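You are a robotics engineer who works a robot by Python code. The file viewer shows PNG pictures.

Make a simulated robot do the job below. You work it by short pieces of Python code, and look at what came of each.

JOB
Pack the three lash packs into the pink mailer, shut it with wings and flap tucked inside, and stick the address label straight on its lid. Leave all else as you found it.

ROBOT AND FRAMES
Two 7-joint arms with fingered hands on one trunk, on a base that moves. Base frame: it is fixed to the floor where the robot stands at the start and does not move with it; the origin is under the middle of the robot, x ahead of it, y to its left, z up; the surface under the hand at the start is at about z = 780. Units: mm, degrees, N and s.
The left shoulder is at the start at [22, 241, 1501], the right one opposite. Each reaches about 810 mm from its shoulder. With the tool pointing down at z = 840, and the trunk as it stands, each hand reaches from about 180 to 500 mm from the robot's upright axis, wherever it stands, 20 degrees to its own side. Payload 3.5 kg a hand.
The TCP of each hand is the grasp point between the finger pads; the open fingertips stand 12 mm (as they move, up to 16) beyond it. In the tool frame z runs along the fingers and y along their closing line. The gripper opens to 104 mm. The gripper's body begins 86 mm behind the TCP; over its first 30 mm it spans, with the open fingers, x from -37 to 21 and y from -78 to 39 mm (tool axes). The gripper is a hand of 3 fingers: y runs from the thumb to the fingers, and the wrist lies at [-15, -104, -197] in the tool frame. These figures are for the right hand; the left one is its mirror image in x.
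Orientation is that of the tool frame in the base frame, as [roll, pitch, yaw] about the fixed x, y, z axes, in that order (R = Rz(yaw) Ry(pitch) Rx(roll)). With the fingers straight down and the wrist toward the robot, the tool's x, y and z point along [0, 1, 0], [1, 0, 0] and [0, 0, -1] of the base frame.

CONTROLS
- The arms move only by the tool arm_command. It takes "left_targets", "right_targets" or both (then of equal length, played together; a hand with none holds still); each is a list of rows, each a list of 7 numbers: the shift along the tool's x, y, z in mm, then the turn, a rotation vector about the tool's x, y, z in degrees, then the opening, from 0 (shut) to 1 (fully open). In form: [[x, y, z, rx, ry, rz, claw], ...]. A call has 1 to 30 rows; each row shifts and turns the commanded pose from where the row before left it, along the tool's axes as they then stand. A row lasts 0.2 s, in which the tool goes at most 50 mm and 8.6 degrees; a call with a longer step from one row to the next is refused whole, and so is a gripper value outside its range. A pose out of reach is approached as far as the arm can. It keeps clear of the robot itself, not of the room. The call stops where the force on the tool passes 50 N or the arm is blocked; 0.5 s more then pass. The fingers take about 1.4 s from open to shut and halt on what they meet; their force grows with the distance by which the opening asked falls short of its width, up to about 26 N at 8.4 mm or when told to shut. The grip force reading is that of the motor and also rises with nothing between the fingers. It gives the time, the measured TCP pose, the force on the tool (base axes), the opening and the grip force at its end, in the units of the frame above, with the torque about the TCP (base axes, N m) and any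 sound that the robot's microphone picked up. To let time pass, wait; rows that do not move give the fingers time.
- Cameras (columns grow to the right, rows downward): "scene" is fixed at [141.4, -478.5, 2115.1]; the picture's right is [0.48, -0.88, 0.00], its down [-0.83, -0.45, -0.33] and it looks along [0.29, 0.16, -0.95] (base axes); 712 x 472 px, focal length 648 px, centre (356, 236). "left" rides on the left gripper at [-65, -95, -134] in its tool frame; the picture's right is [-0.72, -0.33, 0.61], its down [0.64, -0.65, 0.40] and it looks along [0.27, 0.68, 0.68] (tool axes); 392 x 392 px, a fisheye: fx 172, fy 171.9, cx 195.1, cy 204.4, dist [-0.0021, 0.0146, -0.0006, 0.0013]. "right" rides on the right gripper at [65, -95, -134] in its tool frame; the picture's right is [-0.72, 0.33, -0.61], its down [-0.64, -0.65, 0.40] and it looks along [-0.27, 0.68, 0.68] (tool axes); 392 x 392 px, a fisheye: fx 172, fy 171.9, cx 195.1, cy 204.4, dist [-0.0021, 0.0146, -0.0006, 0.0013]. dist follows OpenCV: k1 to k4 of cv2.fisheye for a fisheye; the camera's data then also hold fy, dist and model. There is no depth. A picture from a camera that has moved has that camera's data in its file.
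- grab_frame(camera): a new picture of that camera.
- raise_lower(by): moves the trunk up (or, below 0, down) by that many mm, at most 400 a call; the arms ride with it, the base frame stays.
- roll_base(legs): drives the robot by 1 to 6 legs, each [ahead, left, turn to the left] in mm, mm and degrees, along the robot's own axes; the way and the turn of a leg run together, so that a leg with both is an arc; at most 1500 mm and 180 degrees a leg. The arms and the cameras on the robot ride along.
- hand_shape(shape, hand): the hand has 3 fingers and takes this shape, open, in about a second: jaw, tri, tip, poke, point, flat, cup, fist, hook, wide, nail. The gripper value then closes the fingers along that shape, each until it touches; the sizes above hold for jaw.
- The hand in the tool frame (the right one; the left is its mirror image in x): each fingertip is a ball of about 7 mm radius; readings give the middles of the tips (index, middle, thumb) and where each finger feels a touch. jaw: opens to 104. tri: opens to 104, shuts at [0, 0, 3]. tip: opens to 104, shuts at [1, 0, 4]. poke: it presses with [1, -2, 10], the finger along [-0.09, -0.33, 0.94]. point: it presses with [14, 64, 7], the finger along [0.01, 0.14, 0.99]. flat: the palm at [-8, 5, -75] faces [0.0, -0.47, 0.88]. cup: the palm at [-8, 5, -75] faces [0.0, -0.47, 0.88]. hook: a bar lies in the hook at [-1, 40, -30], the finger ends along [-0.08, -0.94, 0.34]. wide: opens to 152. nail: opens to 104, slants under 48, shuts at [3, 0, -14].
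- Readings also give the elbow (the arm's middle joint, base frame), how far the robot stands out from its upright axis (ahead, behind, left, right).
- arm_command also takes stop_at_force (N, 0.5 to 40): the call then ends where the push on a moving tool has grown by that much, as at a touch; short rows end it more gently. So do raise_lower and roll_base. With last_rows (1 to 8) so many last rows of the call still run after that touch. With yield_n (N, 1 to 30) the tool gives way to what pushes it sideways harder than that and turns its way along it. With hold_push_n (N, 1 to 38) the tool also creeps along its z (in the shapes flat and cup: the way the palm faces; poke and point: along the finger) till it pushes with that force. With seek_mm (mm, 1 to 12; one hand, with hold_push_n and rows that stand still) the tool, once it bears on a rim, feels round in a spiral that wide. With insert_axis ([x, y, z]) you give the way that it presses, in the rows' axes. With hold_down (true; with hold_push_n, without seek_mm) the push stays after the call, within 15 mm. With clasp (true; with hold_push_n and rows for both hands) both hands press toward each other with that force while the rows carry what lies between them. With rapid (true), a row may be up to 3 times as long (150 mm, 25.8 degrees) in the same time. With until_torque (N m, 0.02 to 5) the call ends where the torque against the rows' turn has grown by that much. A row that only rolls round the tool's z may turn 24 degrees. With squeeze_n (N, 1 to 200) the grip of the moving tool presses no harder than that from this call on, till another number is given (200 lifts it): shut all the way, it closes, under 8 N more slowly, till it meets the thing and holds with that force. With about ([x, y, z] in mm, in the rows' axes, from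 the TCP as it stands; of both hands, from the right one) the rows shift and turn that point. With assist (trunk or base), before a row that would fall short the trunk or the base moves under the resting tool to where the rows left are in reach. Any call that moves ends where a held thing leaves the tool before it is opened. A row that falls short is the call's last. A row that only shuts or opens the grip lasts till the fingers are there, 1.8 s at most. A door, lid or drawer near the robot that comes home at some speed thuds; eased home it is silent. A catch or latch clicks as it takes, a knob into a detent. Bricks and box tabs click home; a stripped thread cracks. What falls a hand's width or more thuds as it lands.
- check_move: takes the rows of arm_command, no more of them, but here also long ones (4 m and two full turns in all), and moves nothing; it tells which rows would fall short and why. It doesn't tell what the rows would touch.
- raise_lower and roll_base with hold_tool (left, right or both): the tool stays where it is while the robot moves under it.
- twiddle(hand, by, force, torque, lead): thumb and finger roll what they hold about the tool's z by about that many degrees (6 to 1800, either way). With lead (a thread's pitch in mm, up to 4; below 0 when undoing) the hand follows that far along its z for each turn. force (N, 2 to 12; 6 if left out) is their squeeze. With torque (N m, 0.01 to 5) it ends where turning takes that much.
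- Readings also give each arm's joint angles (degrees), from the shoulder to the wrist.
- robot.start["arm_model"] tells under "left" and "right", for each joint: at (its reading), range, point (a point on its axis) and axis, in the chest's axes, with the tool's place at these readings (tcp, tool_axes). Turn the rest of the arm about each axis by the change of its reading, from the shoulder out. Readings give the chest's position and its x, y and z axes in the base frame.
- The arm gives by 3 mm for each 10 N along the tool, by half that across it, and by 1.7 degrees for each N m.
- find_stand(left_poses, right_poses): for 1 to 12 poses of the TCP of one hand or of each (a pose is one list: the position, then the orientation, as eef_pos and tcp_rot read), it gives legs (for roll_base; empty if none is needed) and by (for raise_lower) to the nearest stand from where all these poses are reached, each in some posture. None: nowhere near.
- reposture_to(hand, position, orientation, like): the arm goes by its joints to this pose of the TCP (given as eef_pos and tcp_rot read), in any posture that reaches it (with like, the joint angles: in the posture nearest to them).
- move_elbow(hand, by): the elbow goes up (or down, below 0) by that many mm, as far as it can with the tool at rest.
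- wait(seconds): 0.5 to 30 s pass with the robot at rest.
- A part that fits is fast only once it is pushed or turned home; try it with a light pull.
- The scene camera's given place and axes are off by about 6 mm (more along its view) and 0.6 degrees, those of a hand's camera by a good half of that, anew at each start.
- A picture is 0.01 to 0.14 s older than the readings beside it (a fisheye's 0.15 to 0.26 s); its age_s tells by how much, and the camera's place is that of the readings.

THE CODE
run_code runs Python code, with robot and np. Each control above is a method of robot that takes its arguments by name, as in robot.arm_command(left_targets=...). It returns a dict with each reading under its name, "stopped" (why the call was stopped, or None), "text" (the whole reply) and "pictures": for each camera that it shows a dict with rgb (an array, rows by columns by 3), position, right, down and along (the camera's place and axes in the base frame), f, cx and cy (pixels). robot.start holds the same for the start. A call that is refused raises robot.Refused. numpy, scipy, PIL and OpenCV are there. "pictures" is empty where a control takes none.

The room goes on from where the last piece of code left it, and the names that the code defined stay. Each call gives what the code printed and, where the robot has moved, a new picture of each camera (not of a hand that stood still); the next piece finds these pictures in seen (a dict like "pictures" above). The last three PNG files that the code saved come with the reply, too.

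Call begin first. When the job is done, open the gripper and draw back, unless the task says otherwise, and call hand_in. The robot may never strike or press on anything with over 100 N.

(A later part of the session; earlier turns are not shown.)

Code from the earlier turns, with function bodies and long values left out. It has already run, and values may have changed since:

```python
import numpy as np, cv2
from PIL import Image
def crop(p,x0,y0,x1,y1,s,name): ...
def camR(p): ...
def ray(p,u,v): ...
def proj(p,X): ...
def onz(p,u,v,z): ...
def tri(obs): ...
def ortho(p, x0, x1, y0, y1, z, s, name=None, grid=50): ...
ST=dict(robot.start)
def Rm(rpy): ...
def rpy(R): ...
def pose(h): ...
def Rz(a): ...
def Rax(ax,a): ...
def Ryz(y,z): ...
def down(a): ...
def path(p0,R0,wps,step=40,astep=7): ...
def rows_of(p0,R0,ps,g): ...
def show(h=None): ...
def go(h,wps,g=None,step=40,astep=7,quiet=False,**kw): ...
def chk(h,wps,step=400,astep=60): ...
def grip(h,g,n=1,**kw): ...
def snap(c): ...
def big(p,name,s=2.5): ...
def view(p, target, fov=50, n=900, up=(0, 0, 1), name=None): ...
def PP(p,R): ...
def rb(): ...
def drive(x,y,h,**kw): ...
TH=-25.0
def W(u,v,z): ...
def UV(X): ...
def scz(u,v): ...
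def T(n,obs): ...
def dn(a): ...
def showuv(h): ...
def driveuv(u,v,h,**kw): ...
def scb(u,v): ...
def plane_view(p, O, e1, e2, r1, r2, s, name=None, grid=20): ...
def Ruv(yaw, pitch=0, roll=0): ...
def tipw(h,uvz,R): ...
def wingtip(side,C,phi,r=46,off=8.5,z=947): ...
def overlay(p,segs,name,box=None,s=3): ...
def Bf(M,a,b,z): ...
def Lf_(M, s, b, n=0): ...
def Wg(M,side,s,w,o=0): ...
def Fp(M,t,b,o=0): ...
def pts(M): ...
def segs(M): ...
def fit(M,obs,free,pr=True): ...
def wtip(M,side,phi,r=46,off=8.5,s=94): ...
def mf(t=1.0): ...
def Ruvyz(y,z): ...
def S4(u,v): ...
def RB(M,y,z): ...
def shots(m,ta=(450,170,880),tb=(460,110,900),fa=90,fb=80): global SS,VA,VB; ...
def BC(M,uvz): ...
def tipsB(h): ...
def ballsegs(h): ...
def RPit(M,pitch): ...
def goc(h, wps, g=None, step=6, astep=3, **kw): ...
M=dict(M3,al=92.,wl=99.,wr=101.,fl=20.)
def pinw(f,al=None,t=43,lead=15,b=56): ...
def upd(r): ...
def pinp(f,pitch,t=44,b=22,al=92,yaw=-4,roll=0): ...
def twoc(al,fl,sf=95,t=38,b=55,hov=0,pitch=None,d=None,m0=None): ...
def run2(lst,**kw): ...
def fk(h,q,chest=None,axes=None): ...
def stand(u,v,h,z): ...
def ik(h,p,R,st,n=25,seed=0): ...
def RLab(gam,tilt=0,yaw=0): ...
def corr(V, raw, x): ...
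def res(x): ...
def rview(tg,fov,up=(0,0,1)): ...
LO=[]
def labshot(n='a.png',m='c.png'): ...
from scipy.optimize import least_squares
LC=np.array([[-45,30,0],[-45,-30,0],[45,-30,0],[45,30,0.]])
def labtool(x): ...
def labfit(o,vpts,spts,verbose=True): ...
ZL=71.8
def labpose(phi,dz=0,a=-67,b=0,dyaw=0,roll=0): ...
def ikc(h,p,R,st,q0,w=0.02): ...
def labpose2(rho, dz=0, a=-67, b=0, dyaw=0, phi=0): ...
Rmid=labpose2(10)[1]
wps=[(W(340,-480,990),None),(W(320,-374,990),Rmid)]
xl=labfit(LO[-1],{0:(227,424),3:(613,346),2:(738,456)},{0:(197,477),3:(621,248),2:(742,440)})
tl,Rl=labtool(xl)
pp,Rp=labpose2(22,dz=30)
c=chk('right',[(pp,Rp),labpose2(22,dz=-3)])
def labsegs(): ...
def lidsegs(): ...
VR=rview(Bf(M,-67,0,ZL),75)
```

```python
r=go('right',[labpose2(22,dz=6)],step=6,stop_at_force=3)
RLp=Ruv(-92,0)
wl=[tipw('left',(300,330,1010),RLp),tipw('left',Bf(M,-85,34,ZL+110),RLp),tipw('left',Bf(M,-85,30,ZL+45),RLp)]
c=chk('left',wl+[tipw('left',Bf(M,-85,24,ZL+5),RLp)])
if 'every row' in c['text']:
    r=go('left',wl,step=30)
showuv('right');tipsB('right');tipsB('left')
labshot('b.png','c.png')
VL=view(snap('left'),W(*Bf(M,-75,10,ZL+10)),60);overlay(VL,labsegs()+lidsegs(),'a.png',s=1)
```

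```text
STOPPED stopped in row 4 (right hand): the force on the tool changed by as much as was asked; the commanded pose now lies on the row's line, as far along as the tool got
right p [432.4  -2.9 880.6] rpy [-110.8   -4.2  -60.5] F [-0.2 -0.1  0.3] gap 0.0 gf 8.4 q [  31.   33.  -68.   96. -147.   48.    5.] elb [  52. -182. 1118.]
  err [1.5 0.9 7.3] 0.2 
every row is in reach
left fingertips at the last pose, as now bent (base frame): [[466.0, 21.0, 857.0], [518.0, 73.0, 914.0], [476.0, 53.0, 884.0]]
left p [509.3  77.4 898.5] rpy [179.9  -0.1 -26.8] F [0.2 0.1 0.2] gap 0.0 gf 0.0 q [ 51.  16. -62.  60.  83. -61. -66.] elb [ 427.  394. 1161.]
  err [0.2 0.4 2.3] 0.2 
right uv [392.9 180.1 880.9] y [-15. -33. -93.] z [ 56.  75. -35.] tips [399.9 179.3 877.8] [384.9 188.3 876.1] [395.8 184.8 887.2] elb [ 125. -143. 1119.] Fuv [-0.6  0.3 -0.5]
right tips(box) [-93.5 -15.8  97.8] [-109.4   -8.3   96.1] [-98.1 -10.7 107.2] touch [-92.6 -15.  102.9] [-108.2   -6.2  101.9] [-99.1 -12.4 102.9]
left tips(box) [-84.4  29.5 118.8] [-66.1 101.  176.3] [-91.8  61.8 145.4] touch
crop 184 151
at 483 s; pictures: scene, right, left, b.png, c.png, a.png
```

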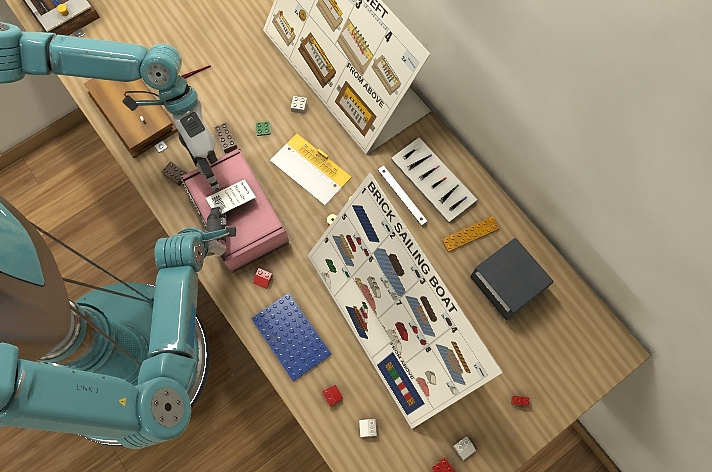

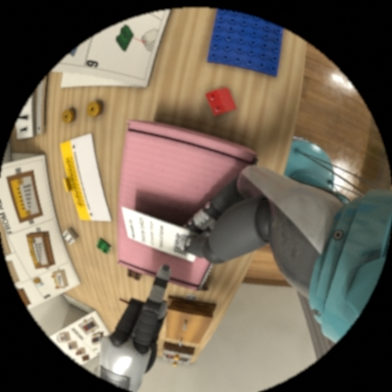

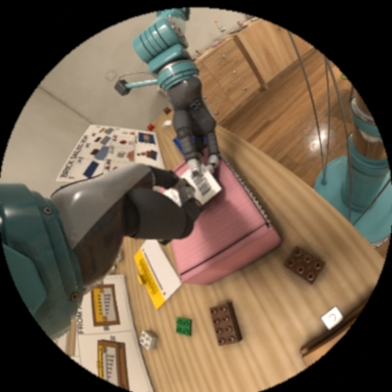

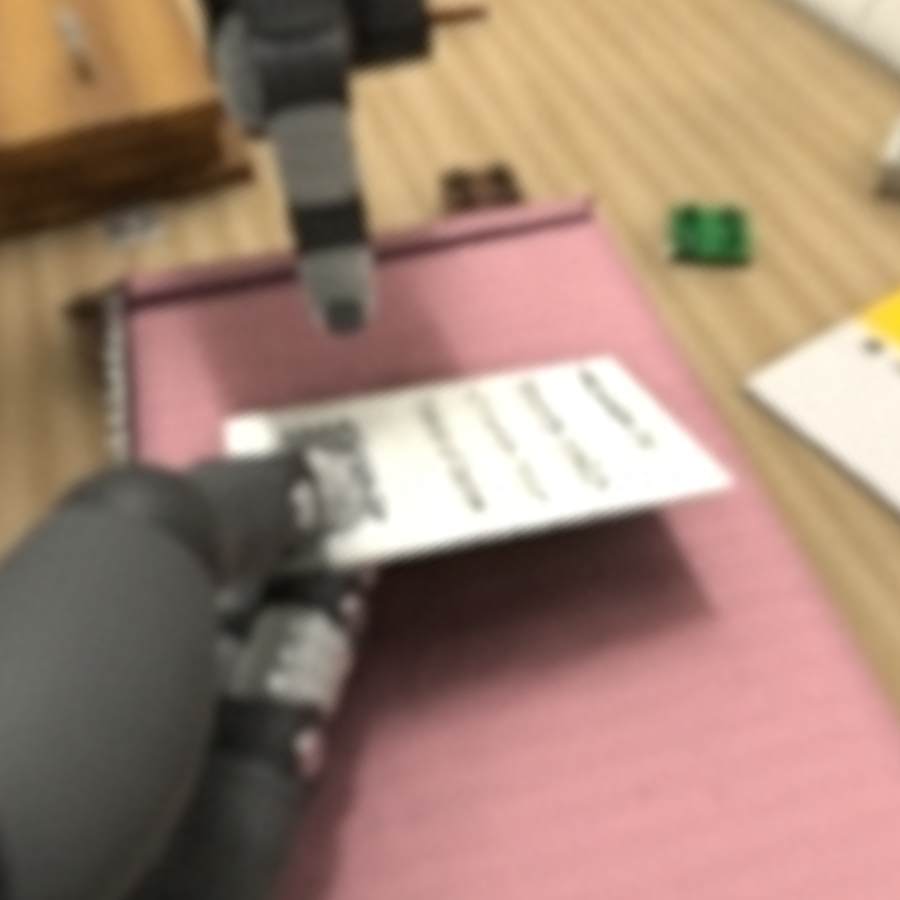

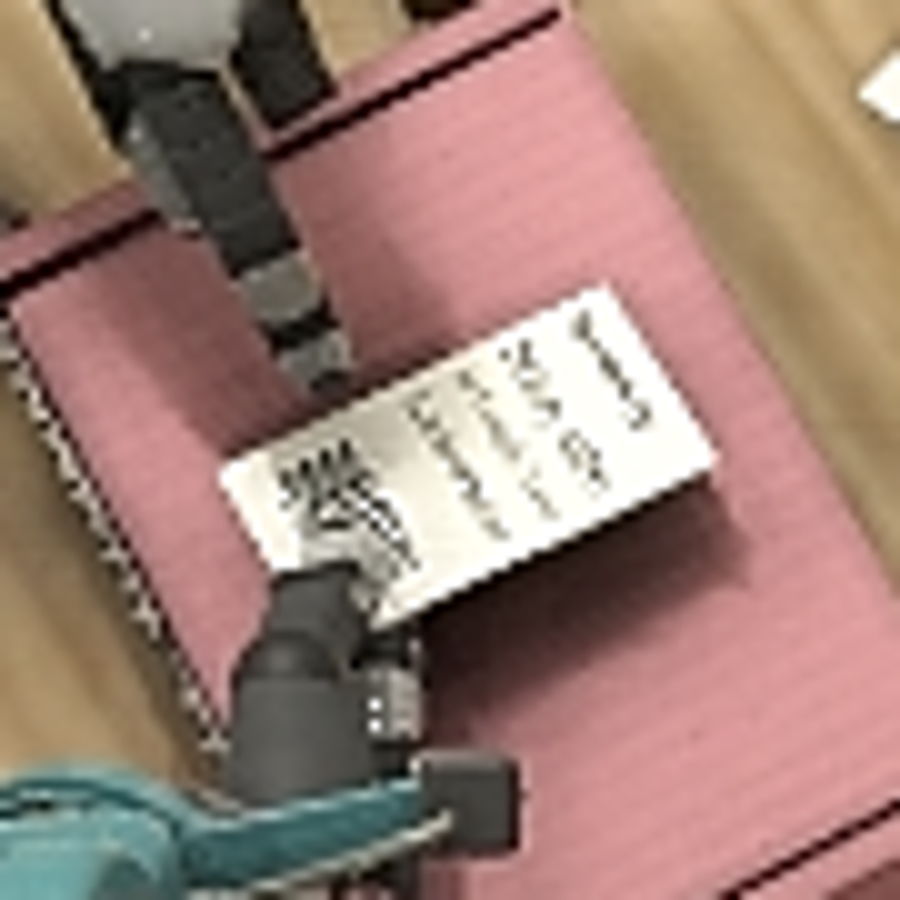

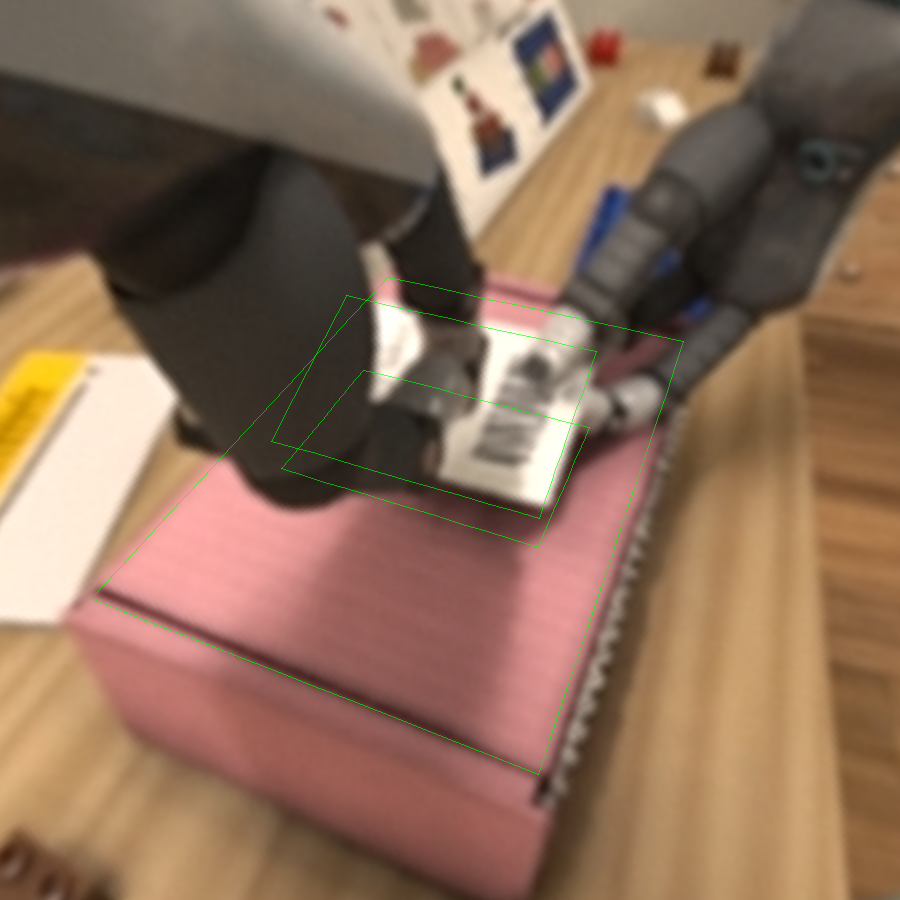

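```python
print(ST['right_fingertips'],ST['right_touch'])
xl=labfit(LO[-1],{0:(222,418),3:(610,356),2:(735,486)},{0:(217,471),3:(606,284),2:(720,462)})
tl,Rl=labtool(xl)
p,R=pose('right');print([BC(M,UV(x)).round(1) for x in p+(tl+LC@Rl.T)@R.T])
r=mf(1.0);print(ST['right_fingertips'],ST['right_grip_force'])
labshot('b.png','c.png')
VL=view(snap('left'),W(*Bf(M,-75,10,ZL+10)),60);overlay(VL,labsegs()+lidsegs(),'a.png',s=1)
```

```text
[[6.0, 2.1, 4.4], [-11.6, 3.0, 3.3], [0.1, -7.8, 2.9]] [[6.7, -3.0, 3.6], [-11.2, -3.2, 3.5], [-0.2, -3.1, 2.6]]
[-1.1 -3.2 -1.3  2.1 -3.8  1.7 -0.2  1.2] [ 1.4  0.7 -0.3 -0.2 -0.9  0.4 -0.5  0.4 -0.  -0.8  0.5  0.3 -1.8 -0.   0.1]
[array([-112.7,   30.1,   90.2]), array([-112.3,  -27. ,  108.6]), array([-22.4, -27.8, 104.2]), array([-22.8,  29.3,  85.8])]
meanF L [-0.2  0.1 -0.1] R [ 0.1 -0.1  0.7] touch None [[6.2, -3.2, 3.8], [-10.7, -2.4, 2.5], [0.4, -3.4, 2.3]]
[[6.0, 2.1, 4.4], [-11.6, 3.0, 3.3], [0.1, -7.8, 2.9]] 6.6
crop 184 151
at 484 s; pictures: scene, b.png, c.png, a.png
```

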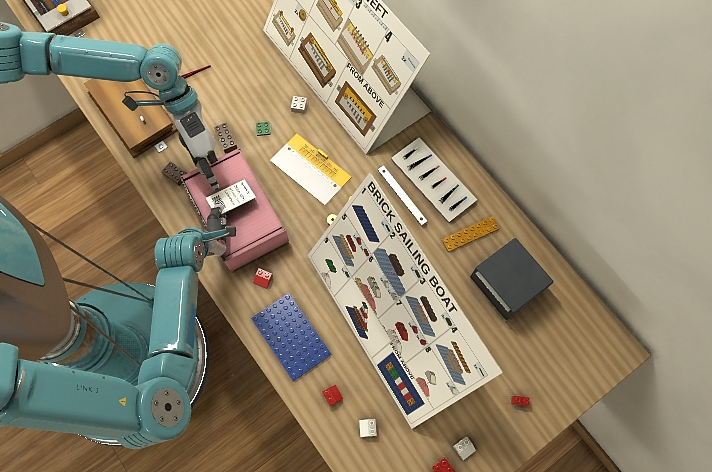

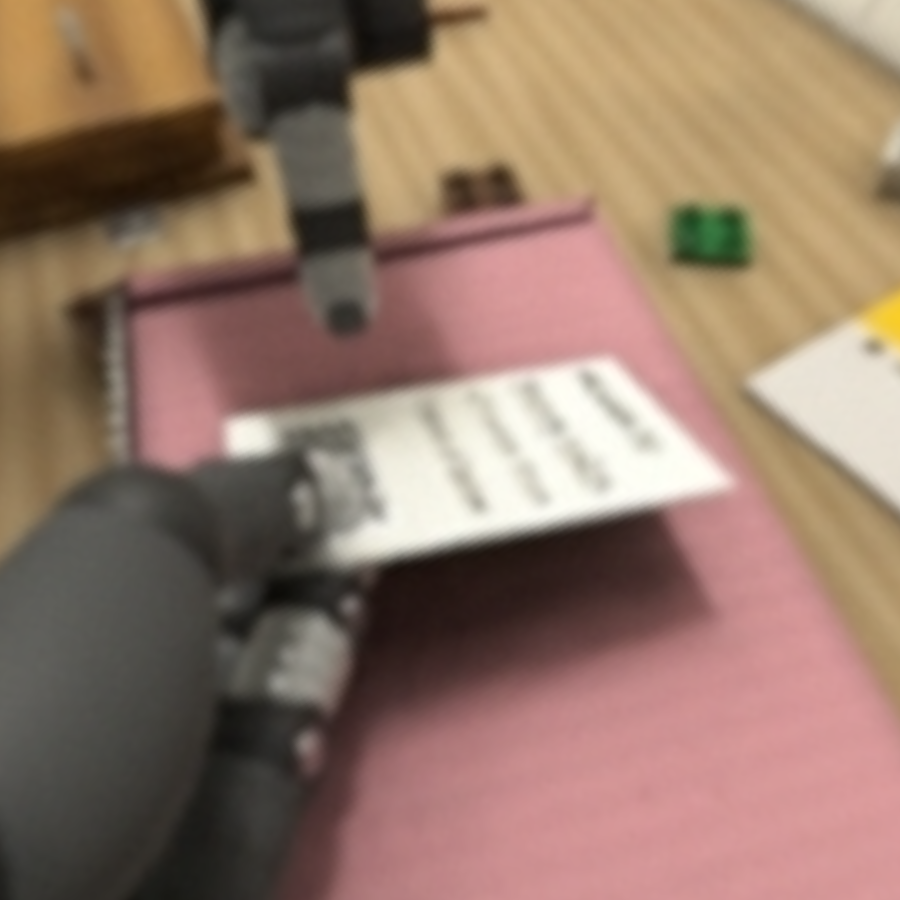

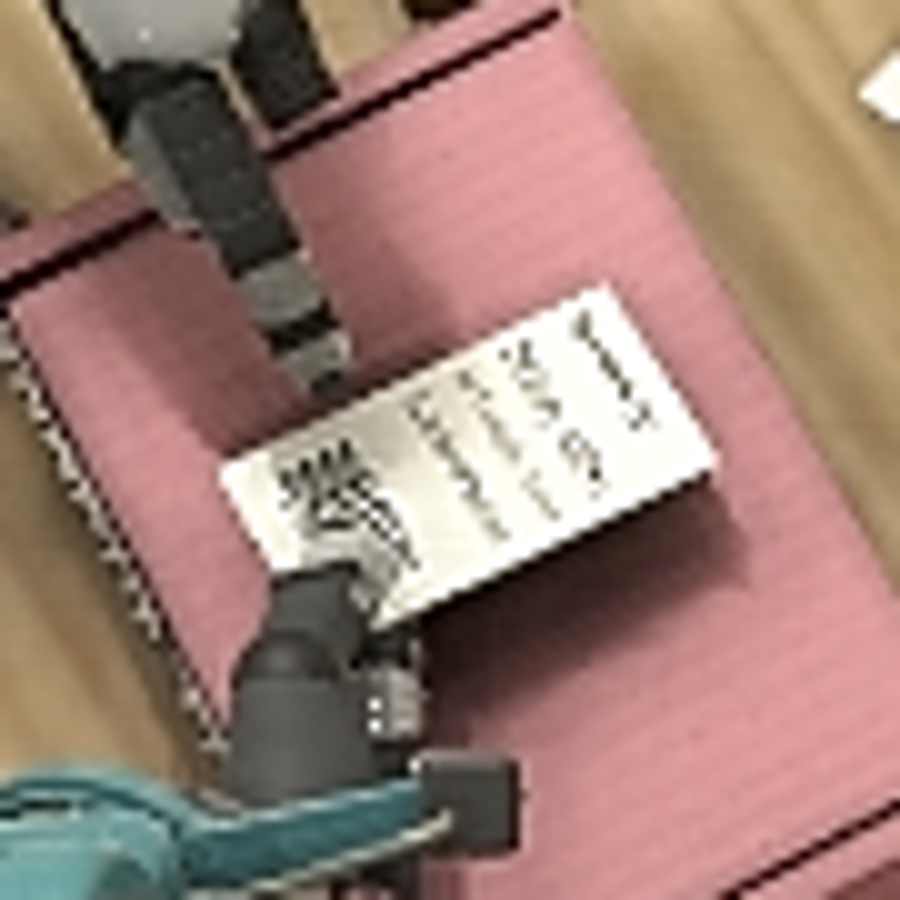

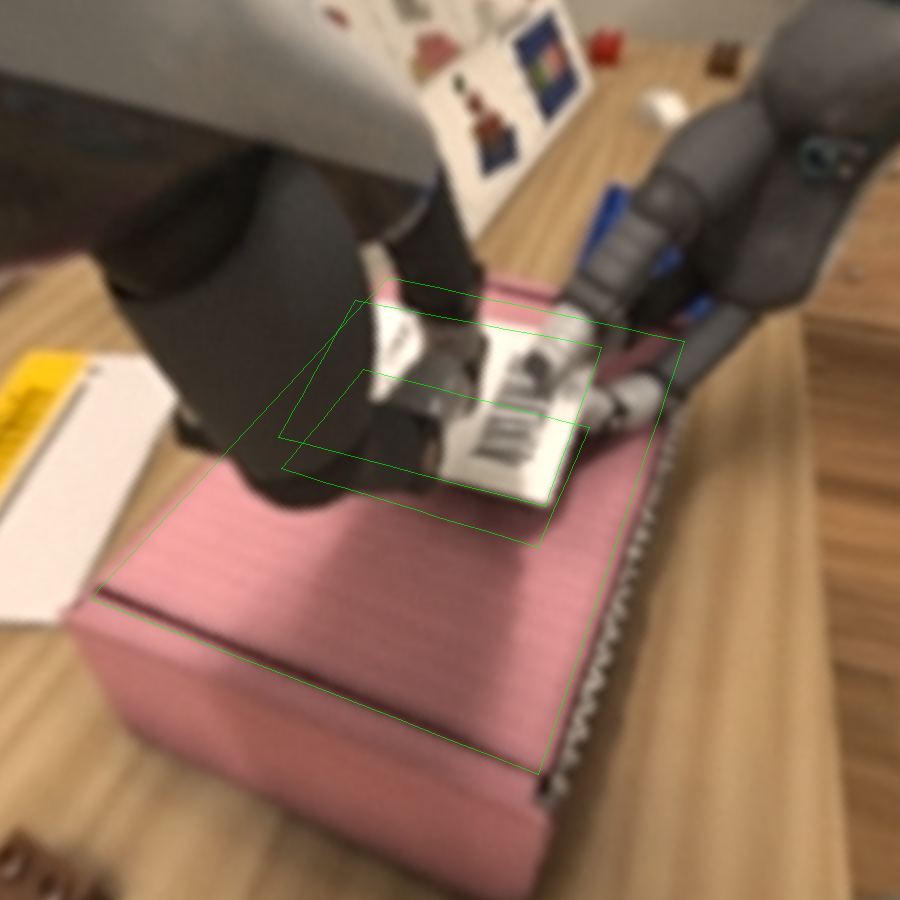

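```python
pp,Rp=labpose2(24,dz=0)
for t in ST['right_fingertips']: print(BC(M,UV(pp+Rp@np.array(t))).round(1))
c=chk('right',[labpose2(24,dz=10),(pp,Rp),(pp+W(*(Rz(M['yaw'])@[-10,-45,5])),None)])
if 'every row' in c['text']:
    r=go('right',[labpose2(24,dz=10)],step=4,astep=1.5)
    r=go('right',[labpose2(24,dz=0.5)],step=2,astep=1.5,stop_at_force=5)
r=mf(0.8);tipsB('right');print(ST['right_fingertips'])
p,R=pose('right');print([BC(M,UV(x)).round(1) for x in p+(tl+LC@Rl.T)@R.T])
labshot('b.png','c.png')
VL=view(snap('left'),W(*Bf(M,-85,10,ZL+5)),45);overlay(VL,labsegs()+lidsegs(),'a.png',s=1)
```

```text
[-92.8 -14.5  85.7]
[-108.6   -7.5   82.4]
[-98.   -8.5  94.2]
every row is in reach
right fingertips at the last pose, as now bent (base frame): [[408.0, -39.0, 871.0], [398.0, -26.0, 868.0], [407.0, -31.0, 880.0]]
right p [433.5  -2.2 880.2] rpy [-114.3   -9.9  -59.5] F [-0.7  0.1 -0.7] gap 0.0 gf 6.5 q [  31.   31.  -68.   97. -155.   54.    7.] elb [  58. -173. 1117.]
  err [ 0.1 -0.4  1.8] 0.6 
STOPPED stopped in row 3 (right hand): the force on the tool changed by as much as was asked; the commanded pose now lies on the row's line, as far along as the tool got
right p [434.5  -1.3 878.2] rpy [-115.    -9.9  -59.6] F [ 0.9 -0.6  1.8] gap 0.0 gf 10.3 q [  32.   30.  -69.   97. -155.   55.    7.] elb [  64. -172. 1111.]
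  err [1.1 0.5 9.3] 0.6 
meanF L [ 0.2 -0.1  0. ] R [0.6 0.3 2.4] touch None [[6.2, -1.7, 4.5], [-10.7, -2.0, 2.0], [0.0, -2.2, 3.3]]
right tips(box) [-91.3 -13.7  94.8] [-107.9   -6.8   92.4] [-97.4  -7.4 103.1] touch [-91.4 -12.   98.8] [-107.3   -5.8   97.2] [-97.4  -9.8  98.7]
[[6.4, 2.6, 5.0], [-11.6, 2.8, 2.9], [-0.4, -7.2, 3.2]]
[array([-110.9,   30.8,   81.6]), array([-111.2,  -23.8,  106.5]), array([-21.2, -24.2, 106.8]), array([-20.9,  30.4,  81.9])]
crop 185 150
at 487 s; pictures: scene, right, b.png, c.png, a.png
```

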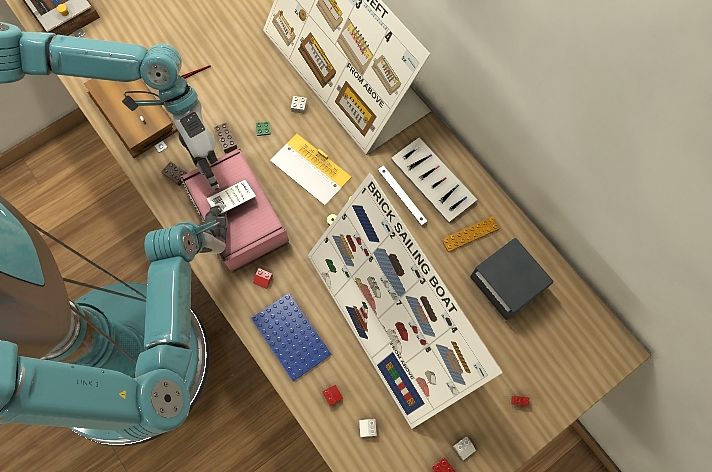

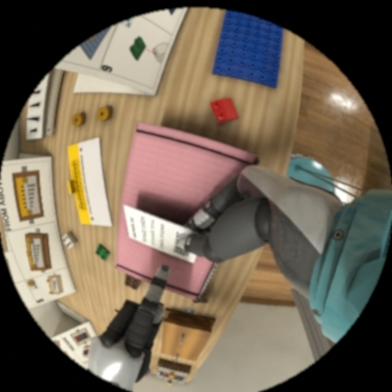

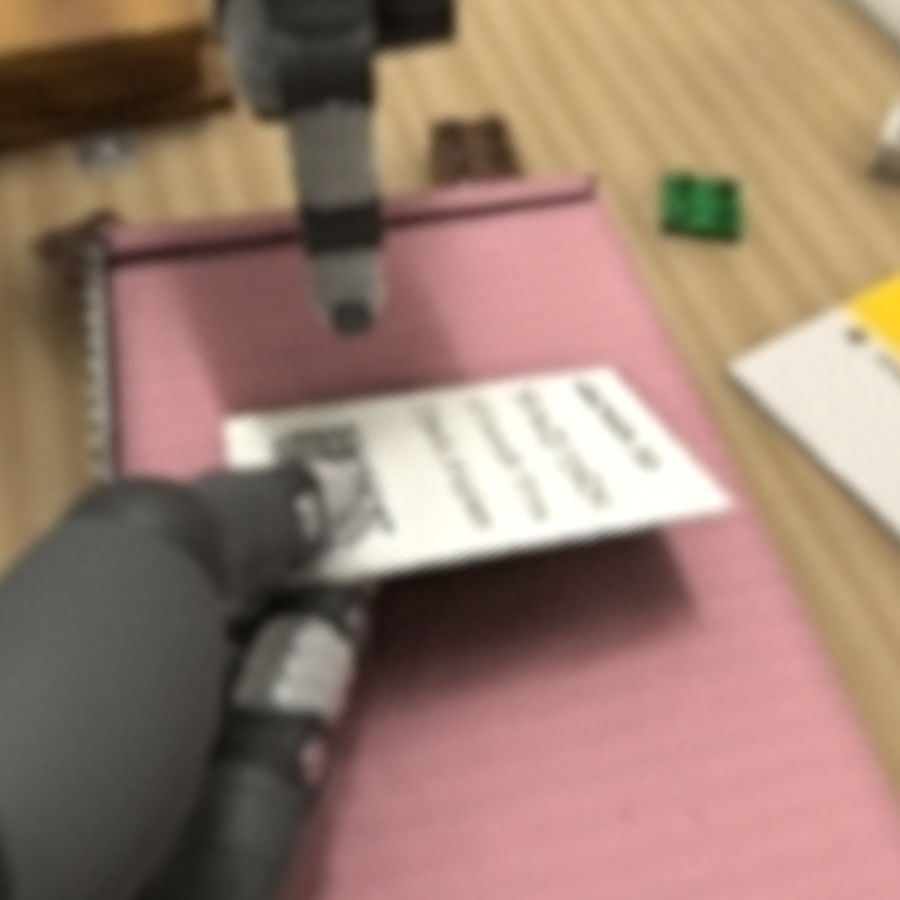

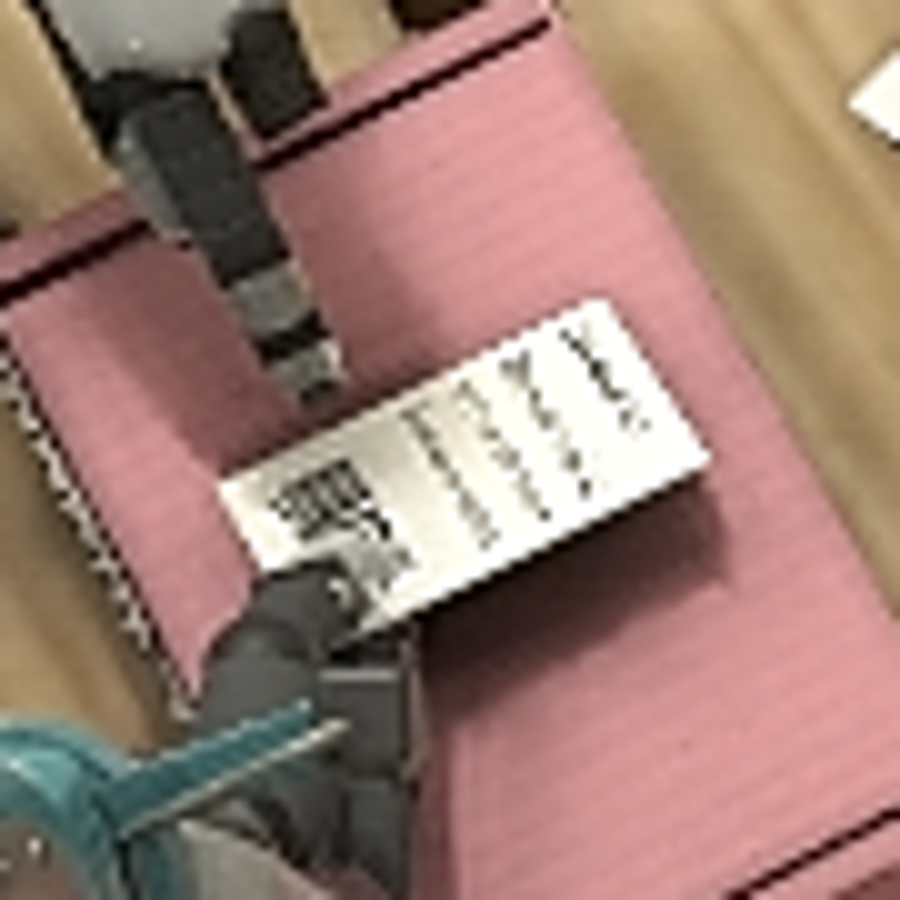

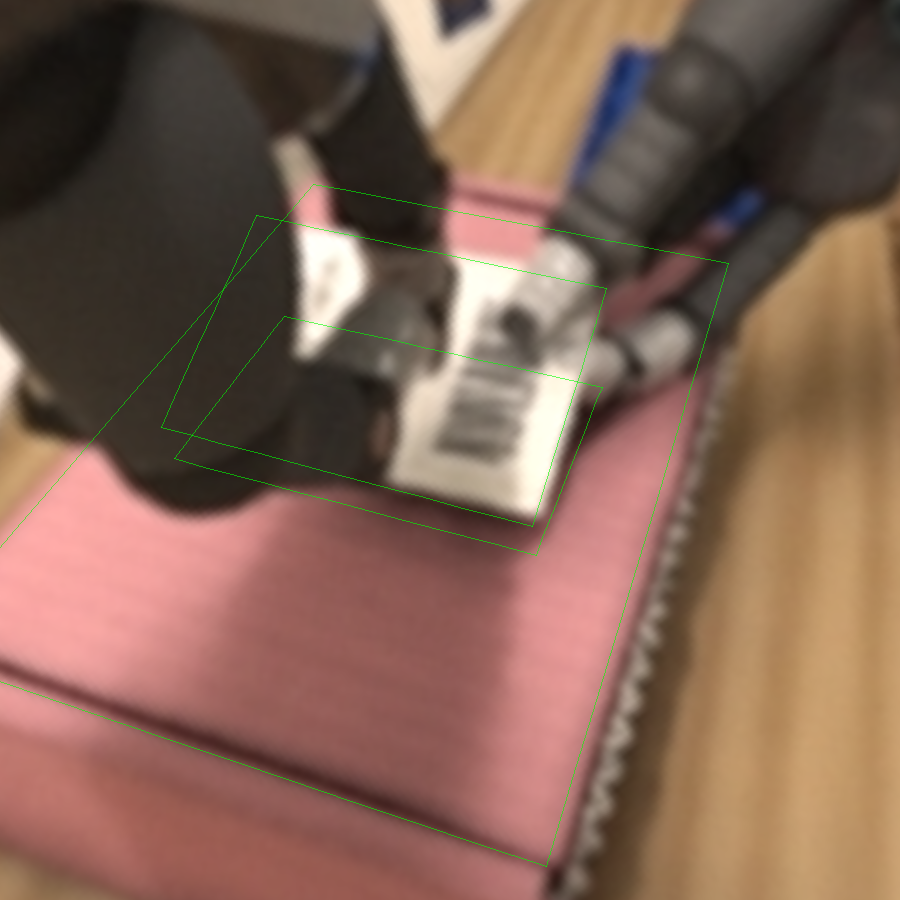

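```python
print('torque uv',UV(ST['right_wrist_torque']), {k:v for k,v in r.items() if 'torque' in k})
p,R=pose('right')
r=go('right',[(p+[0,0,9],None)],step=3)
r=mf(0.6);print(ST['right_fingertips'])
st=(np.array(ST['chest position']),np.array(ST['chest axes']))
for rho in (30,36,42):
    pp,Rp=labpose2(rho,dz=0)
    q0=np.array(ST['right_joint angles'])
    print(rho,BC(M,UV(pp)).round(1),'tilt',np.degrees(np.arcsin(-Rp[2,2])).round(1),[BC(M,UV(pp+Rp@np.array(t))).round(1) for t in ST['right_fingertips'][:2]+[[-20,41,-35],[12,41,-35]]])
    for d in (0,15,30):
        q,e,el=ikc('right',pp,Rp,st,q0+np.array([0,d,0,0,d*1.5,0,0]));print('   ',q.round(),round(e,1),el.round())
c=chk('right',[labpose2(38,dz=8),labpose2(38,dz=-5)])
```

```text
torque uv [-0.1  0.1  0. ] {'left_wrist_torque': [-0.02, -0.02, 0.01], 'right_wrist_torque': [-0.03, 0.1, 0.03]}
right p [434.6  -1.1 886.9] rpy [-114.9   -9.8  -59.5] F [ 0.3 -0.3  0.5] gap 0.0 gf 7.3 q [  32.   31.  -68.   98. -155.   56.    7.] elb [  61. -175. 1114.]
  err [ 0.   0.4 -0.2] 0.1 
meanF L [-0.  -0.1 -0.1] R [-0.2  0.2 -0.1] touch None [[6.1, -2.6, 4.3], [-11.7, -1.0, 3.4], [0.0, -2.2, 2.7]]
[[6.0, 2.5, 3.7], [-10.6, 3.9, 3.1], [0.5, -8.5, 2.4]]
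30 [-100.   -12.2   92.9] tilt 29.3 [array([-93.2, -13.6,  90.2]), array([-107.9,   -7.3,   85.8]), array([-137.4,  -50.1,   71.1]), array([-109.7,  -64.5,   77.9])]
    [  33.   28.  -70.   96. -157.   61.    7.] 0.0 [ 137. -118. 1112.]
    [  36.   28.  -74.   96. -156.   60.   10.] 0.0 [ 145. -121. 1118.]
    [  38.   29.  -76.   96. -155.   59.   12.] 0.0 [ 152. -123. 1124.]
36 [-100.    -9.8   97.2] tilt 34.2 [array([-93.2, -11.5,  94.7]), array([-107.9,   -5.7,   89.6]), array([-137.4,  -49.8,   79.5]), array([-109.7,  -63.4,   87.8])]
    [  35.   25.  -72.   96. -158.   69.    8.] 0.0 [ 149. -104. 1113.]
    [  39.   26.  -76.   96. -157.   68.   11.] 0.0 [ 159. -107. 1122.]
    [  41.   26.  -80.   96. -155.   67.   14.] 0.0 [ 168. -110. 1130.]
42 [-100.    -7.   101.2] tilt 38.9 [array([-93.2,  -8.9,  98.9]), array([-107.9,   -3.6,   93.3]), array([-137.4,  -48.6,   87.8]), array([-109.7,  -61.3,   97.4])]
    [  38.   22.  -73.   95. -159.   77.    8.] 0.0 [ 161.  -87. 1115.]
    [  42.   23.  -78.   95. -157.   76.   12.] 0.0 [ 173.  -91. 1126.]
    [  45.   23.  -83.   95. -155.   74.   15.] 0.0 [ 183.  -94. 1136.]
every row is in reach
right fingertips at the last pose, as now bent (base frame): [[440.0, -2.0, 872.0], [430.0, 10.0, 866.0], [440.0, 7.0, 879.0]]
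at 488 s; pictures: scene, right
```

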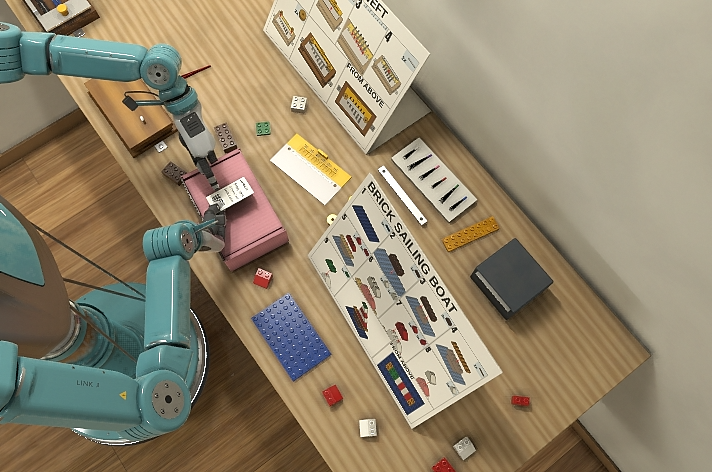

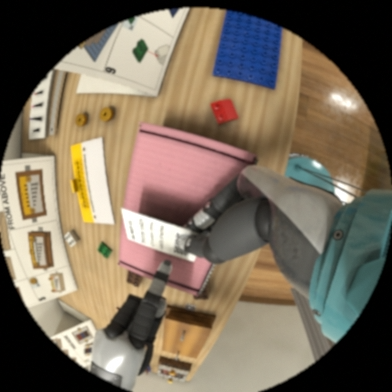

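```python
r=go('right',[labpose2(32,dz=14),labpose2(40,dz=8)],step=4,astep=2)
r=mf(0.6);tipsB('right');print(ST['right_fingertips'])
p,R=pose('right');print([BC(M,UV(x)).round(1) for x in p+(tl+LC@Rl.T)@R.T])
labshot('b.png','c.png')
VL=view(snap('left'),W(*Bf(M,-85,10,ZL+5)),45);overlay(VL,labsegs()+lidsegs(),'a.png',s=1)
```

```text
right p [435.9   3.3 887.5] rpy [-129.3  -16.7  -55.9] F [ 0.4  0.6 -0.4] gap 0.0 gf 7.3 q [  37.   24.  -72.   97. -158.   76.    8.] elb [ 104. -153. 1119.]
  err [-0.7 -0.2 -0.4] 0.1 
meanF L [-0.  -0.1  0. ] R [-0.2  0.1  0. ] touch None [[5.8, -2.9, 3.8], [-11.8, -1.3, 3.0], [-0.3, -1.9, 3.0]]
right tips(box) [-93.6 -10.3 105. ] [-108.4   -4.8   99.6] [-98.3  -1.5 112.4] touch [-93.4  -6.5 108.9] [-109.2   -1.   103.2] [-99.1  -5.2 106.9]
[[6.0, 2.5, 3.7], [-10.6, 3.9, 3.1], [0.5, -8.5, 2.4]]
[array([-112.6,   29.5,   79.9]), array([-112.4,  -16.5,  118.4]), array([-22.4, -16.4, 118.2]), array([-22.6,  29.6,  79.7])]
crop 183 149
at 491 s; pictures: scene, right, b.png, c.png, a.png
```

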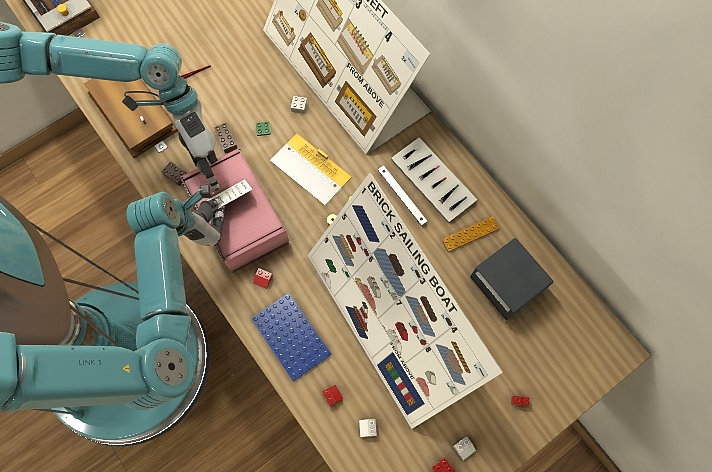

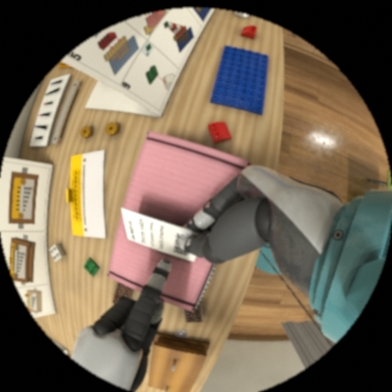

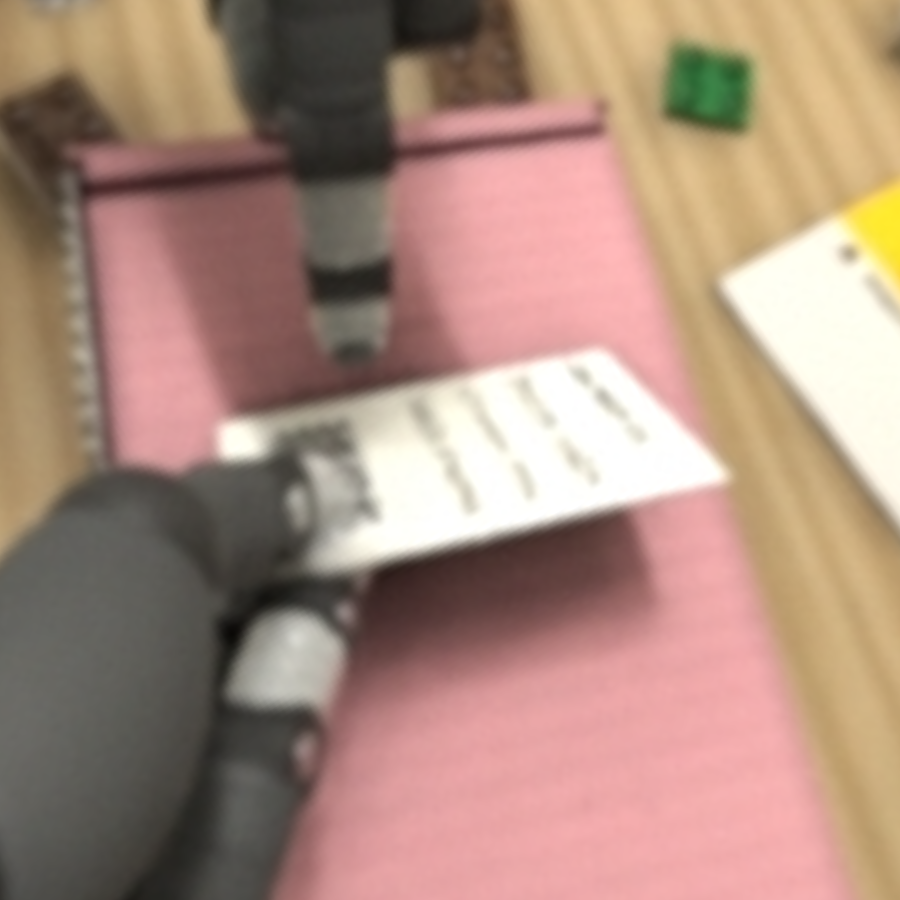

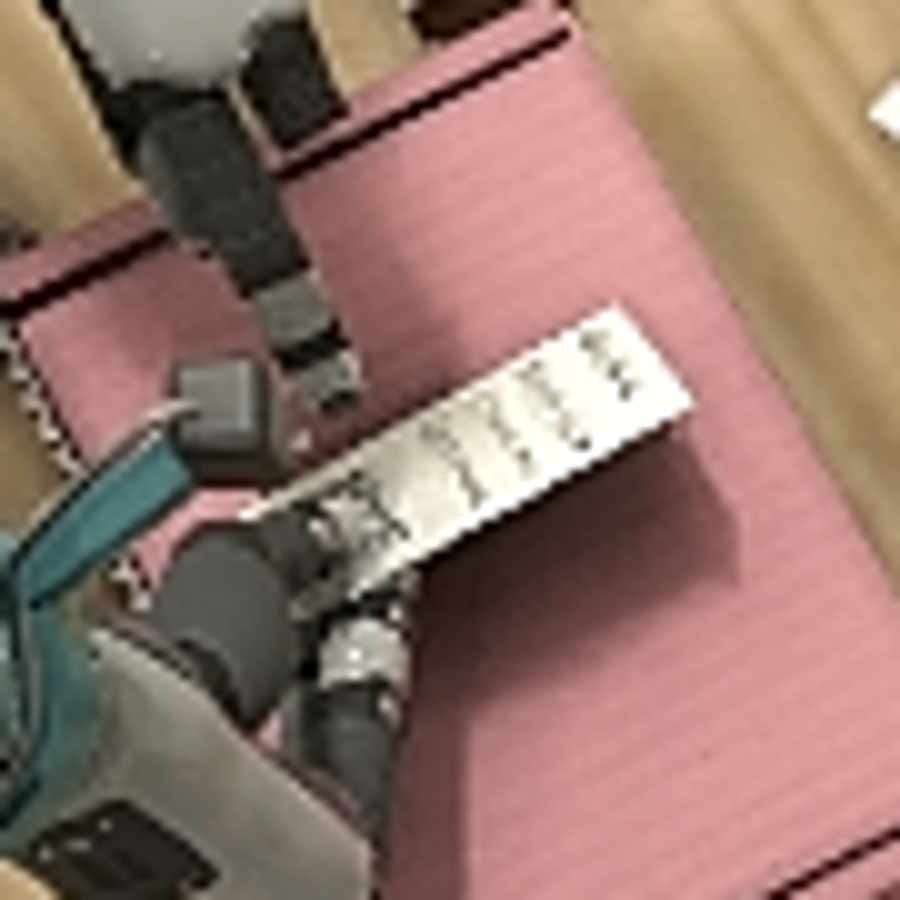

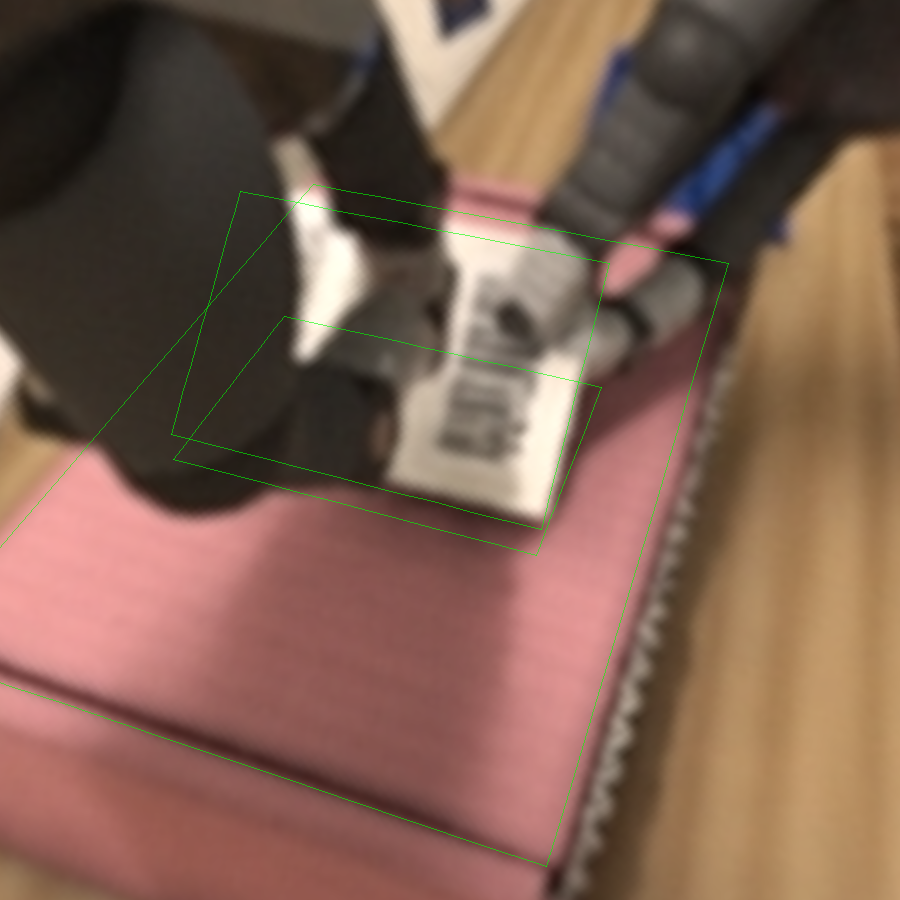

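```python
def labfit2(o,vpts,spts,VL,lpts):
    def res(x):
        t,Rl=labtool(x);C=o['p']+(t+LC@Rl.T)@o['R'].T
        e=[]
        for i,uv in vpts.items(): e+=list((proj(o['V'],C[i])-uv)/3)
        for i,uv in spts.items(): e+=list((proj(o['S'],C[i])+x[6:8]-(np.array(uv)/10-0.5+[o['x0'],o['y0']]))/0.3)
        for i,uv in lpts.items(): e+=list((proj(VL,C[i])-uv)/6)
        n=Rl[:,2];e.append(n@(np.array([-1.5,-2,3.2])-t)/1.0)
        e+=list((x[6:8]-[-0.2,1.2])/0.4)
        return np.array(e)
    s=least_squares(res,np.zeros(8));print(s.x.round(1),res(s.x).round(1));return s.x
xl=labfit2(LO[-1],{0:(215,426),3:(603,347),2:(730,477)},{3:(615,303),2:(693,403)},VL,{0:(546,520)})
tl,Rl=labtool(xl)
def labnow():
    p,R=pose('right');print('label',[BC(M,UV(x)).round(1) for x in p+(tl+LC@Rl.T)@R.T])
labnow()
pp,Rp=labpose2(38,dz=0)
print(BC(M,UV(pp)).round(1),'tilt',np.degrees(np.arcsin(-Rp[2,2])).round(1),[BC(M,UV(pp+Rp@np.array(t))).round(1) for t in ST['right_fingertips'][:2]+[[-20,41,-35],[12,41,-35]]])
```

```text
[-1.7 -3.9 -2.5  2.8 -5.8  2.9  0.2  1. ] [ 1.4  0.2 -0.3 -0.1  0.2  0.3 -0.8  0.1  0.1  0.2  0.7  0.6 -1.   1.  -0.4]
label [array([-114.2,   28. ,   80.6]), array([-112.8,  -18.4,  118.6]), array([-22.9, -15. , 119.6]), array([-24.3,  31.4,  81.6])]
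[-99.4  -7.6  98.1] tilt 36.8 [array([-92.6,  -9.6,  95.6]), array([-107.3,   -3.5,   90.5]), array([-138.5,  -46.9,   82.8]), array([-111.1,  -61.1,   91.3])]
at 491 s; pictures: none, as the robot has not moved
```

```python
r=go('right',[labpose2(38,dz=5)],step=2,astep=1)
r=go('right',[labpose2(38,dz=-2)],step=1.5,astep=1,stop_at_force=3)
r=mf(0.8);tipsB('right');print(ST['right_fingertips']);labnow()
labshot('b.png','c.png')
VL=view(snap('left'),W(*Bf(M,-85,10,ZL+5)),45);overlay(VL,labsegs()+lidsegs(),'a.png',s=1)
```

```text
right p [437.3   2.6 883.5] rpy [-128.5  -15.4  -57.8] F [-0.4 -0.7  0. ] gap 0.0 gf 6.4 q [  37.   23.  -72.   96. -158.   75.    9.] elb [ 102. -153. 1116.]
  err [ 0.  -0.9  0.4] 0.5 
right p [436.9   4.2 877.4] rpy [-128.4  -15.5  -58.6] F [-0.5 -1.5  1. ] gap 0.0 gf 7.2 q [  36.   23.  -72.   94. -159.   74.   10.] elb [ 101. -149. 1112.]
  err [-0.4  0.7  1.3] 0.3 
meanF L [-0.1  0.2  0.1] R [ 0.1 -0.6  0.8] touch None [[5.6, -1.6, 2.6], [-11.9, -0.8, 2.1], [0.0, -2.7, 3.6]]
right tips(box) [-93.4  -9.5  94.8] [-108.    -3.3   89.7] [-98.8   0.3 100.6] touch [-93.9  -7.4  98.4] [-109.1   -0.3   93.5] [-98.   -3.5  97.2]
[[6.0, 2.5, 3.7], [-10.6, 3.9, 3.1], [-1.4, -7.7, 3.5]]
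label [array([-112.6,   30.2,   71.5]), array([-112.8,  -17.1,  108.4]), array([-22.8, -17.5, 108.5]), array([-22.6,  29.7,  71.5])]
crop 185 151
at 494 s; pictures: scene, right, b.png, c.png, a.png
```

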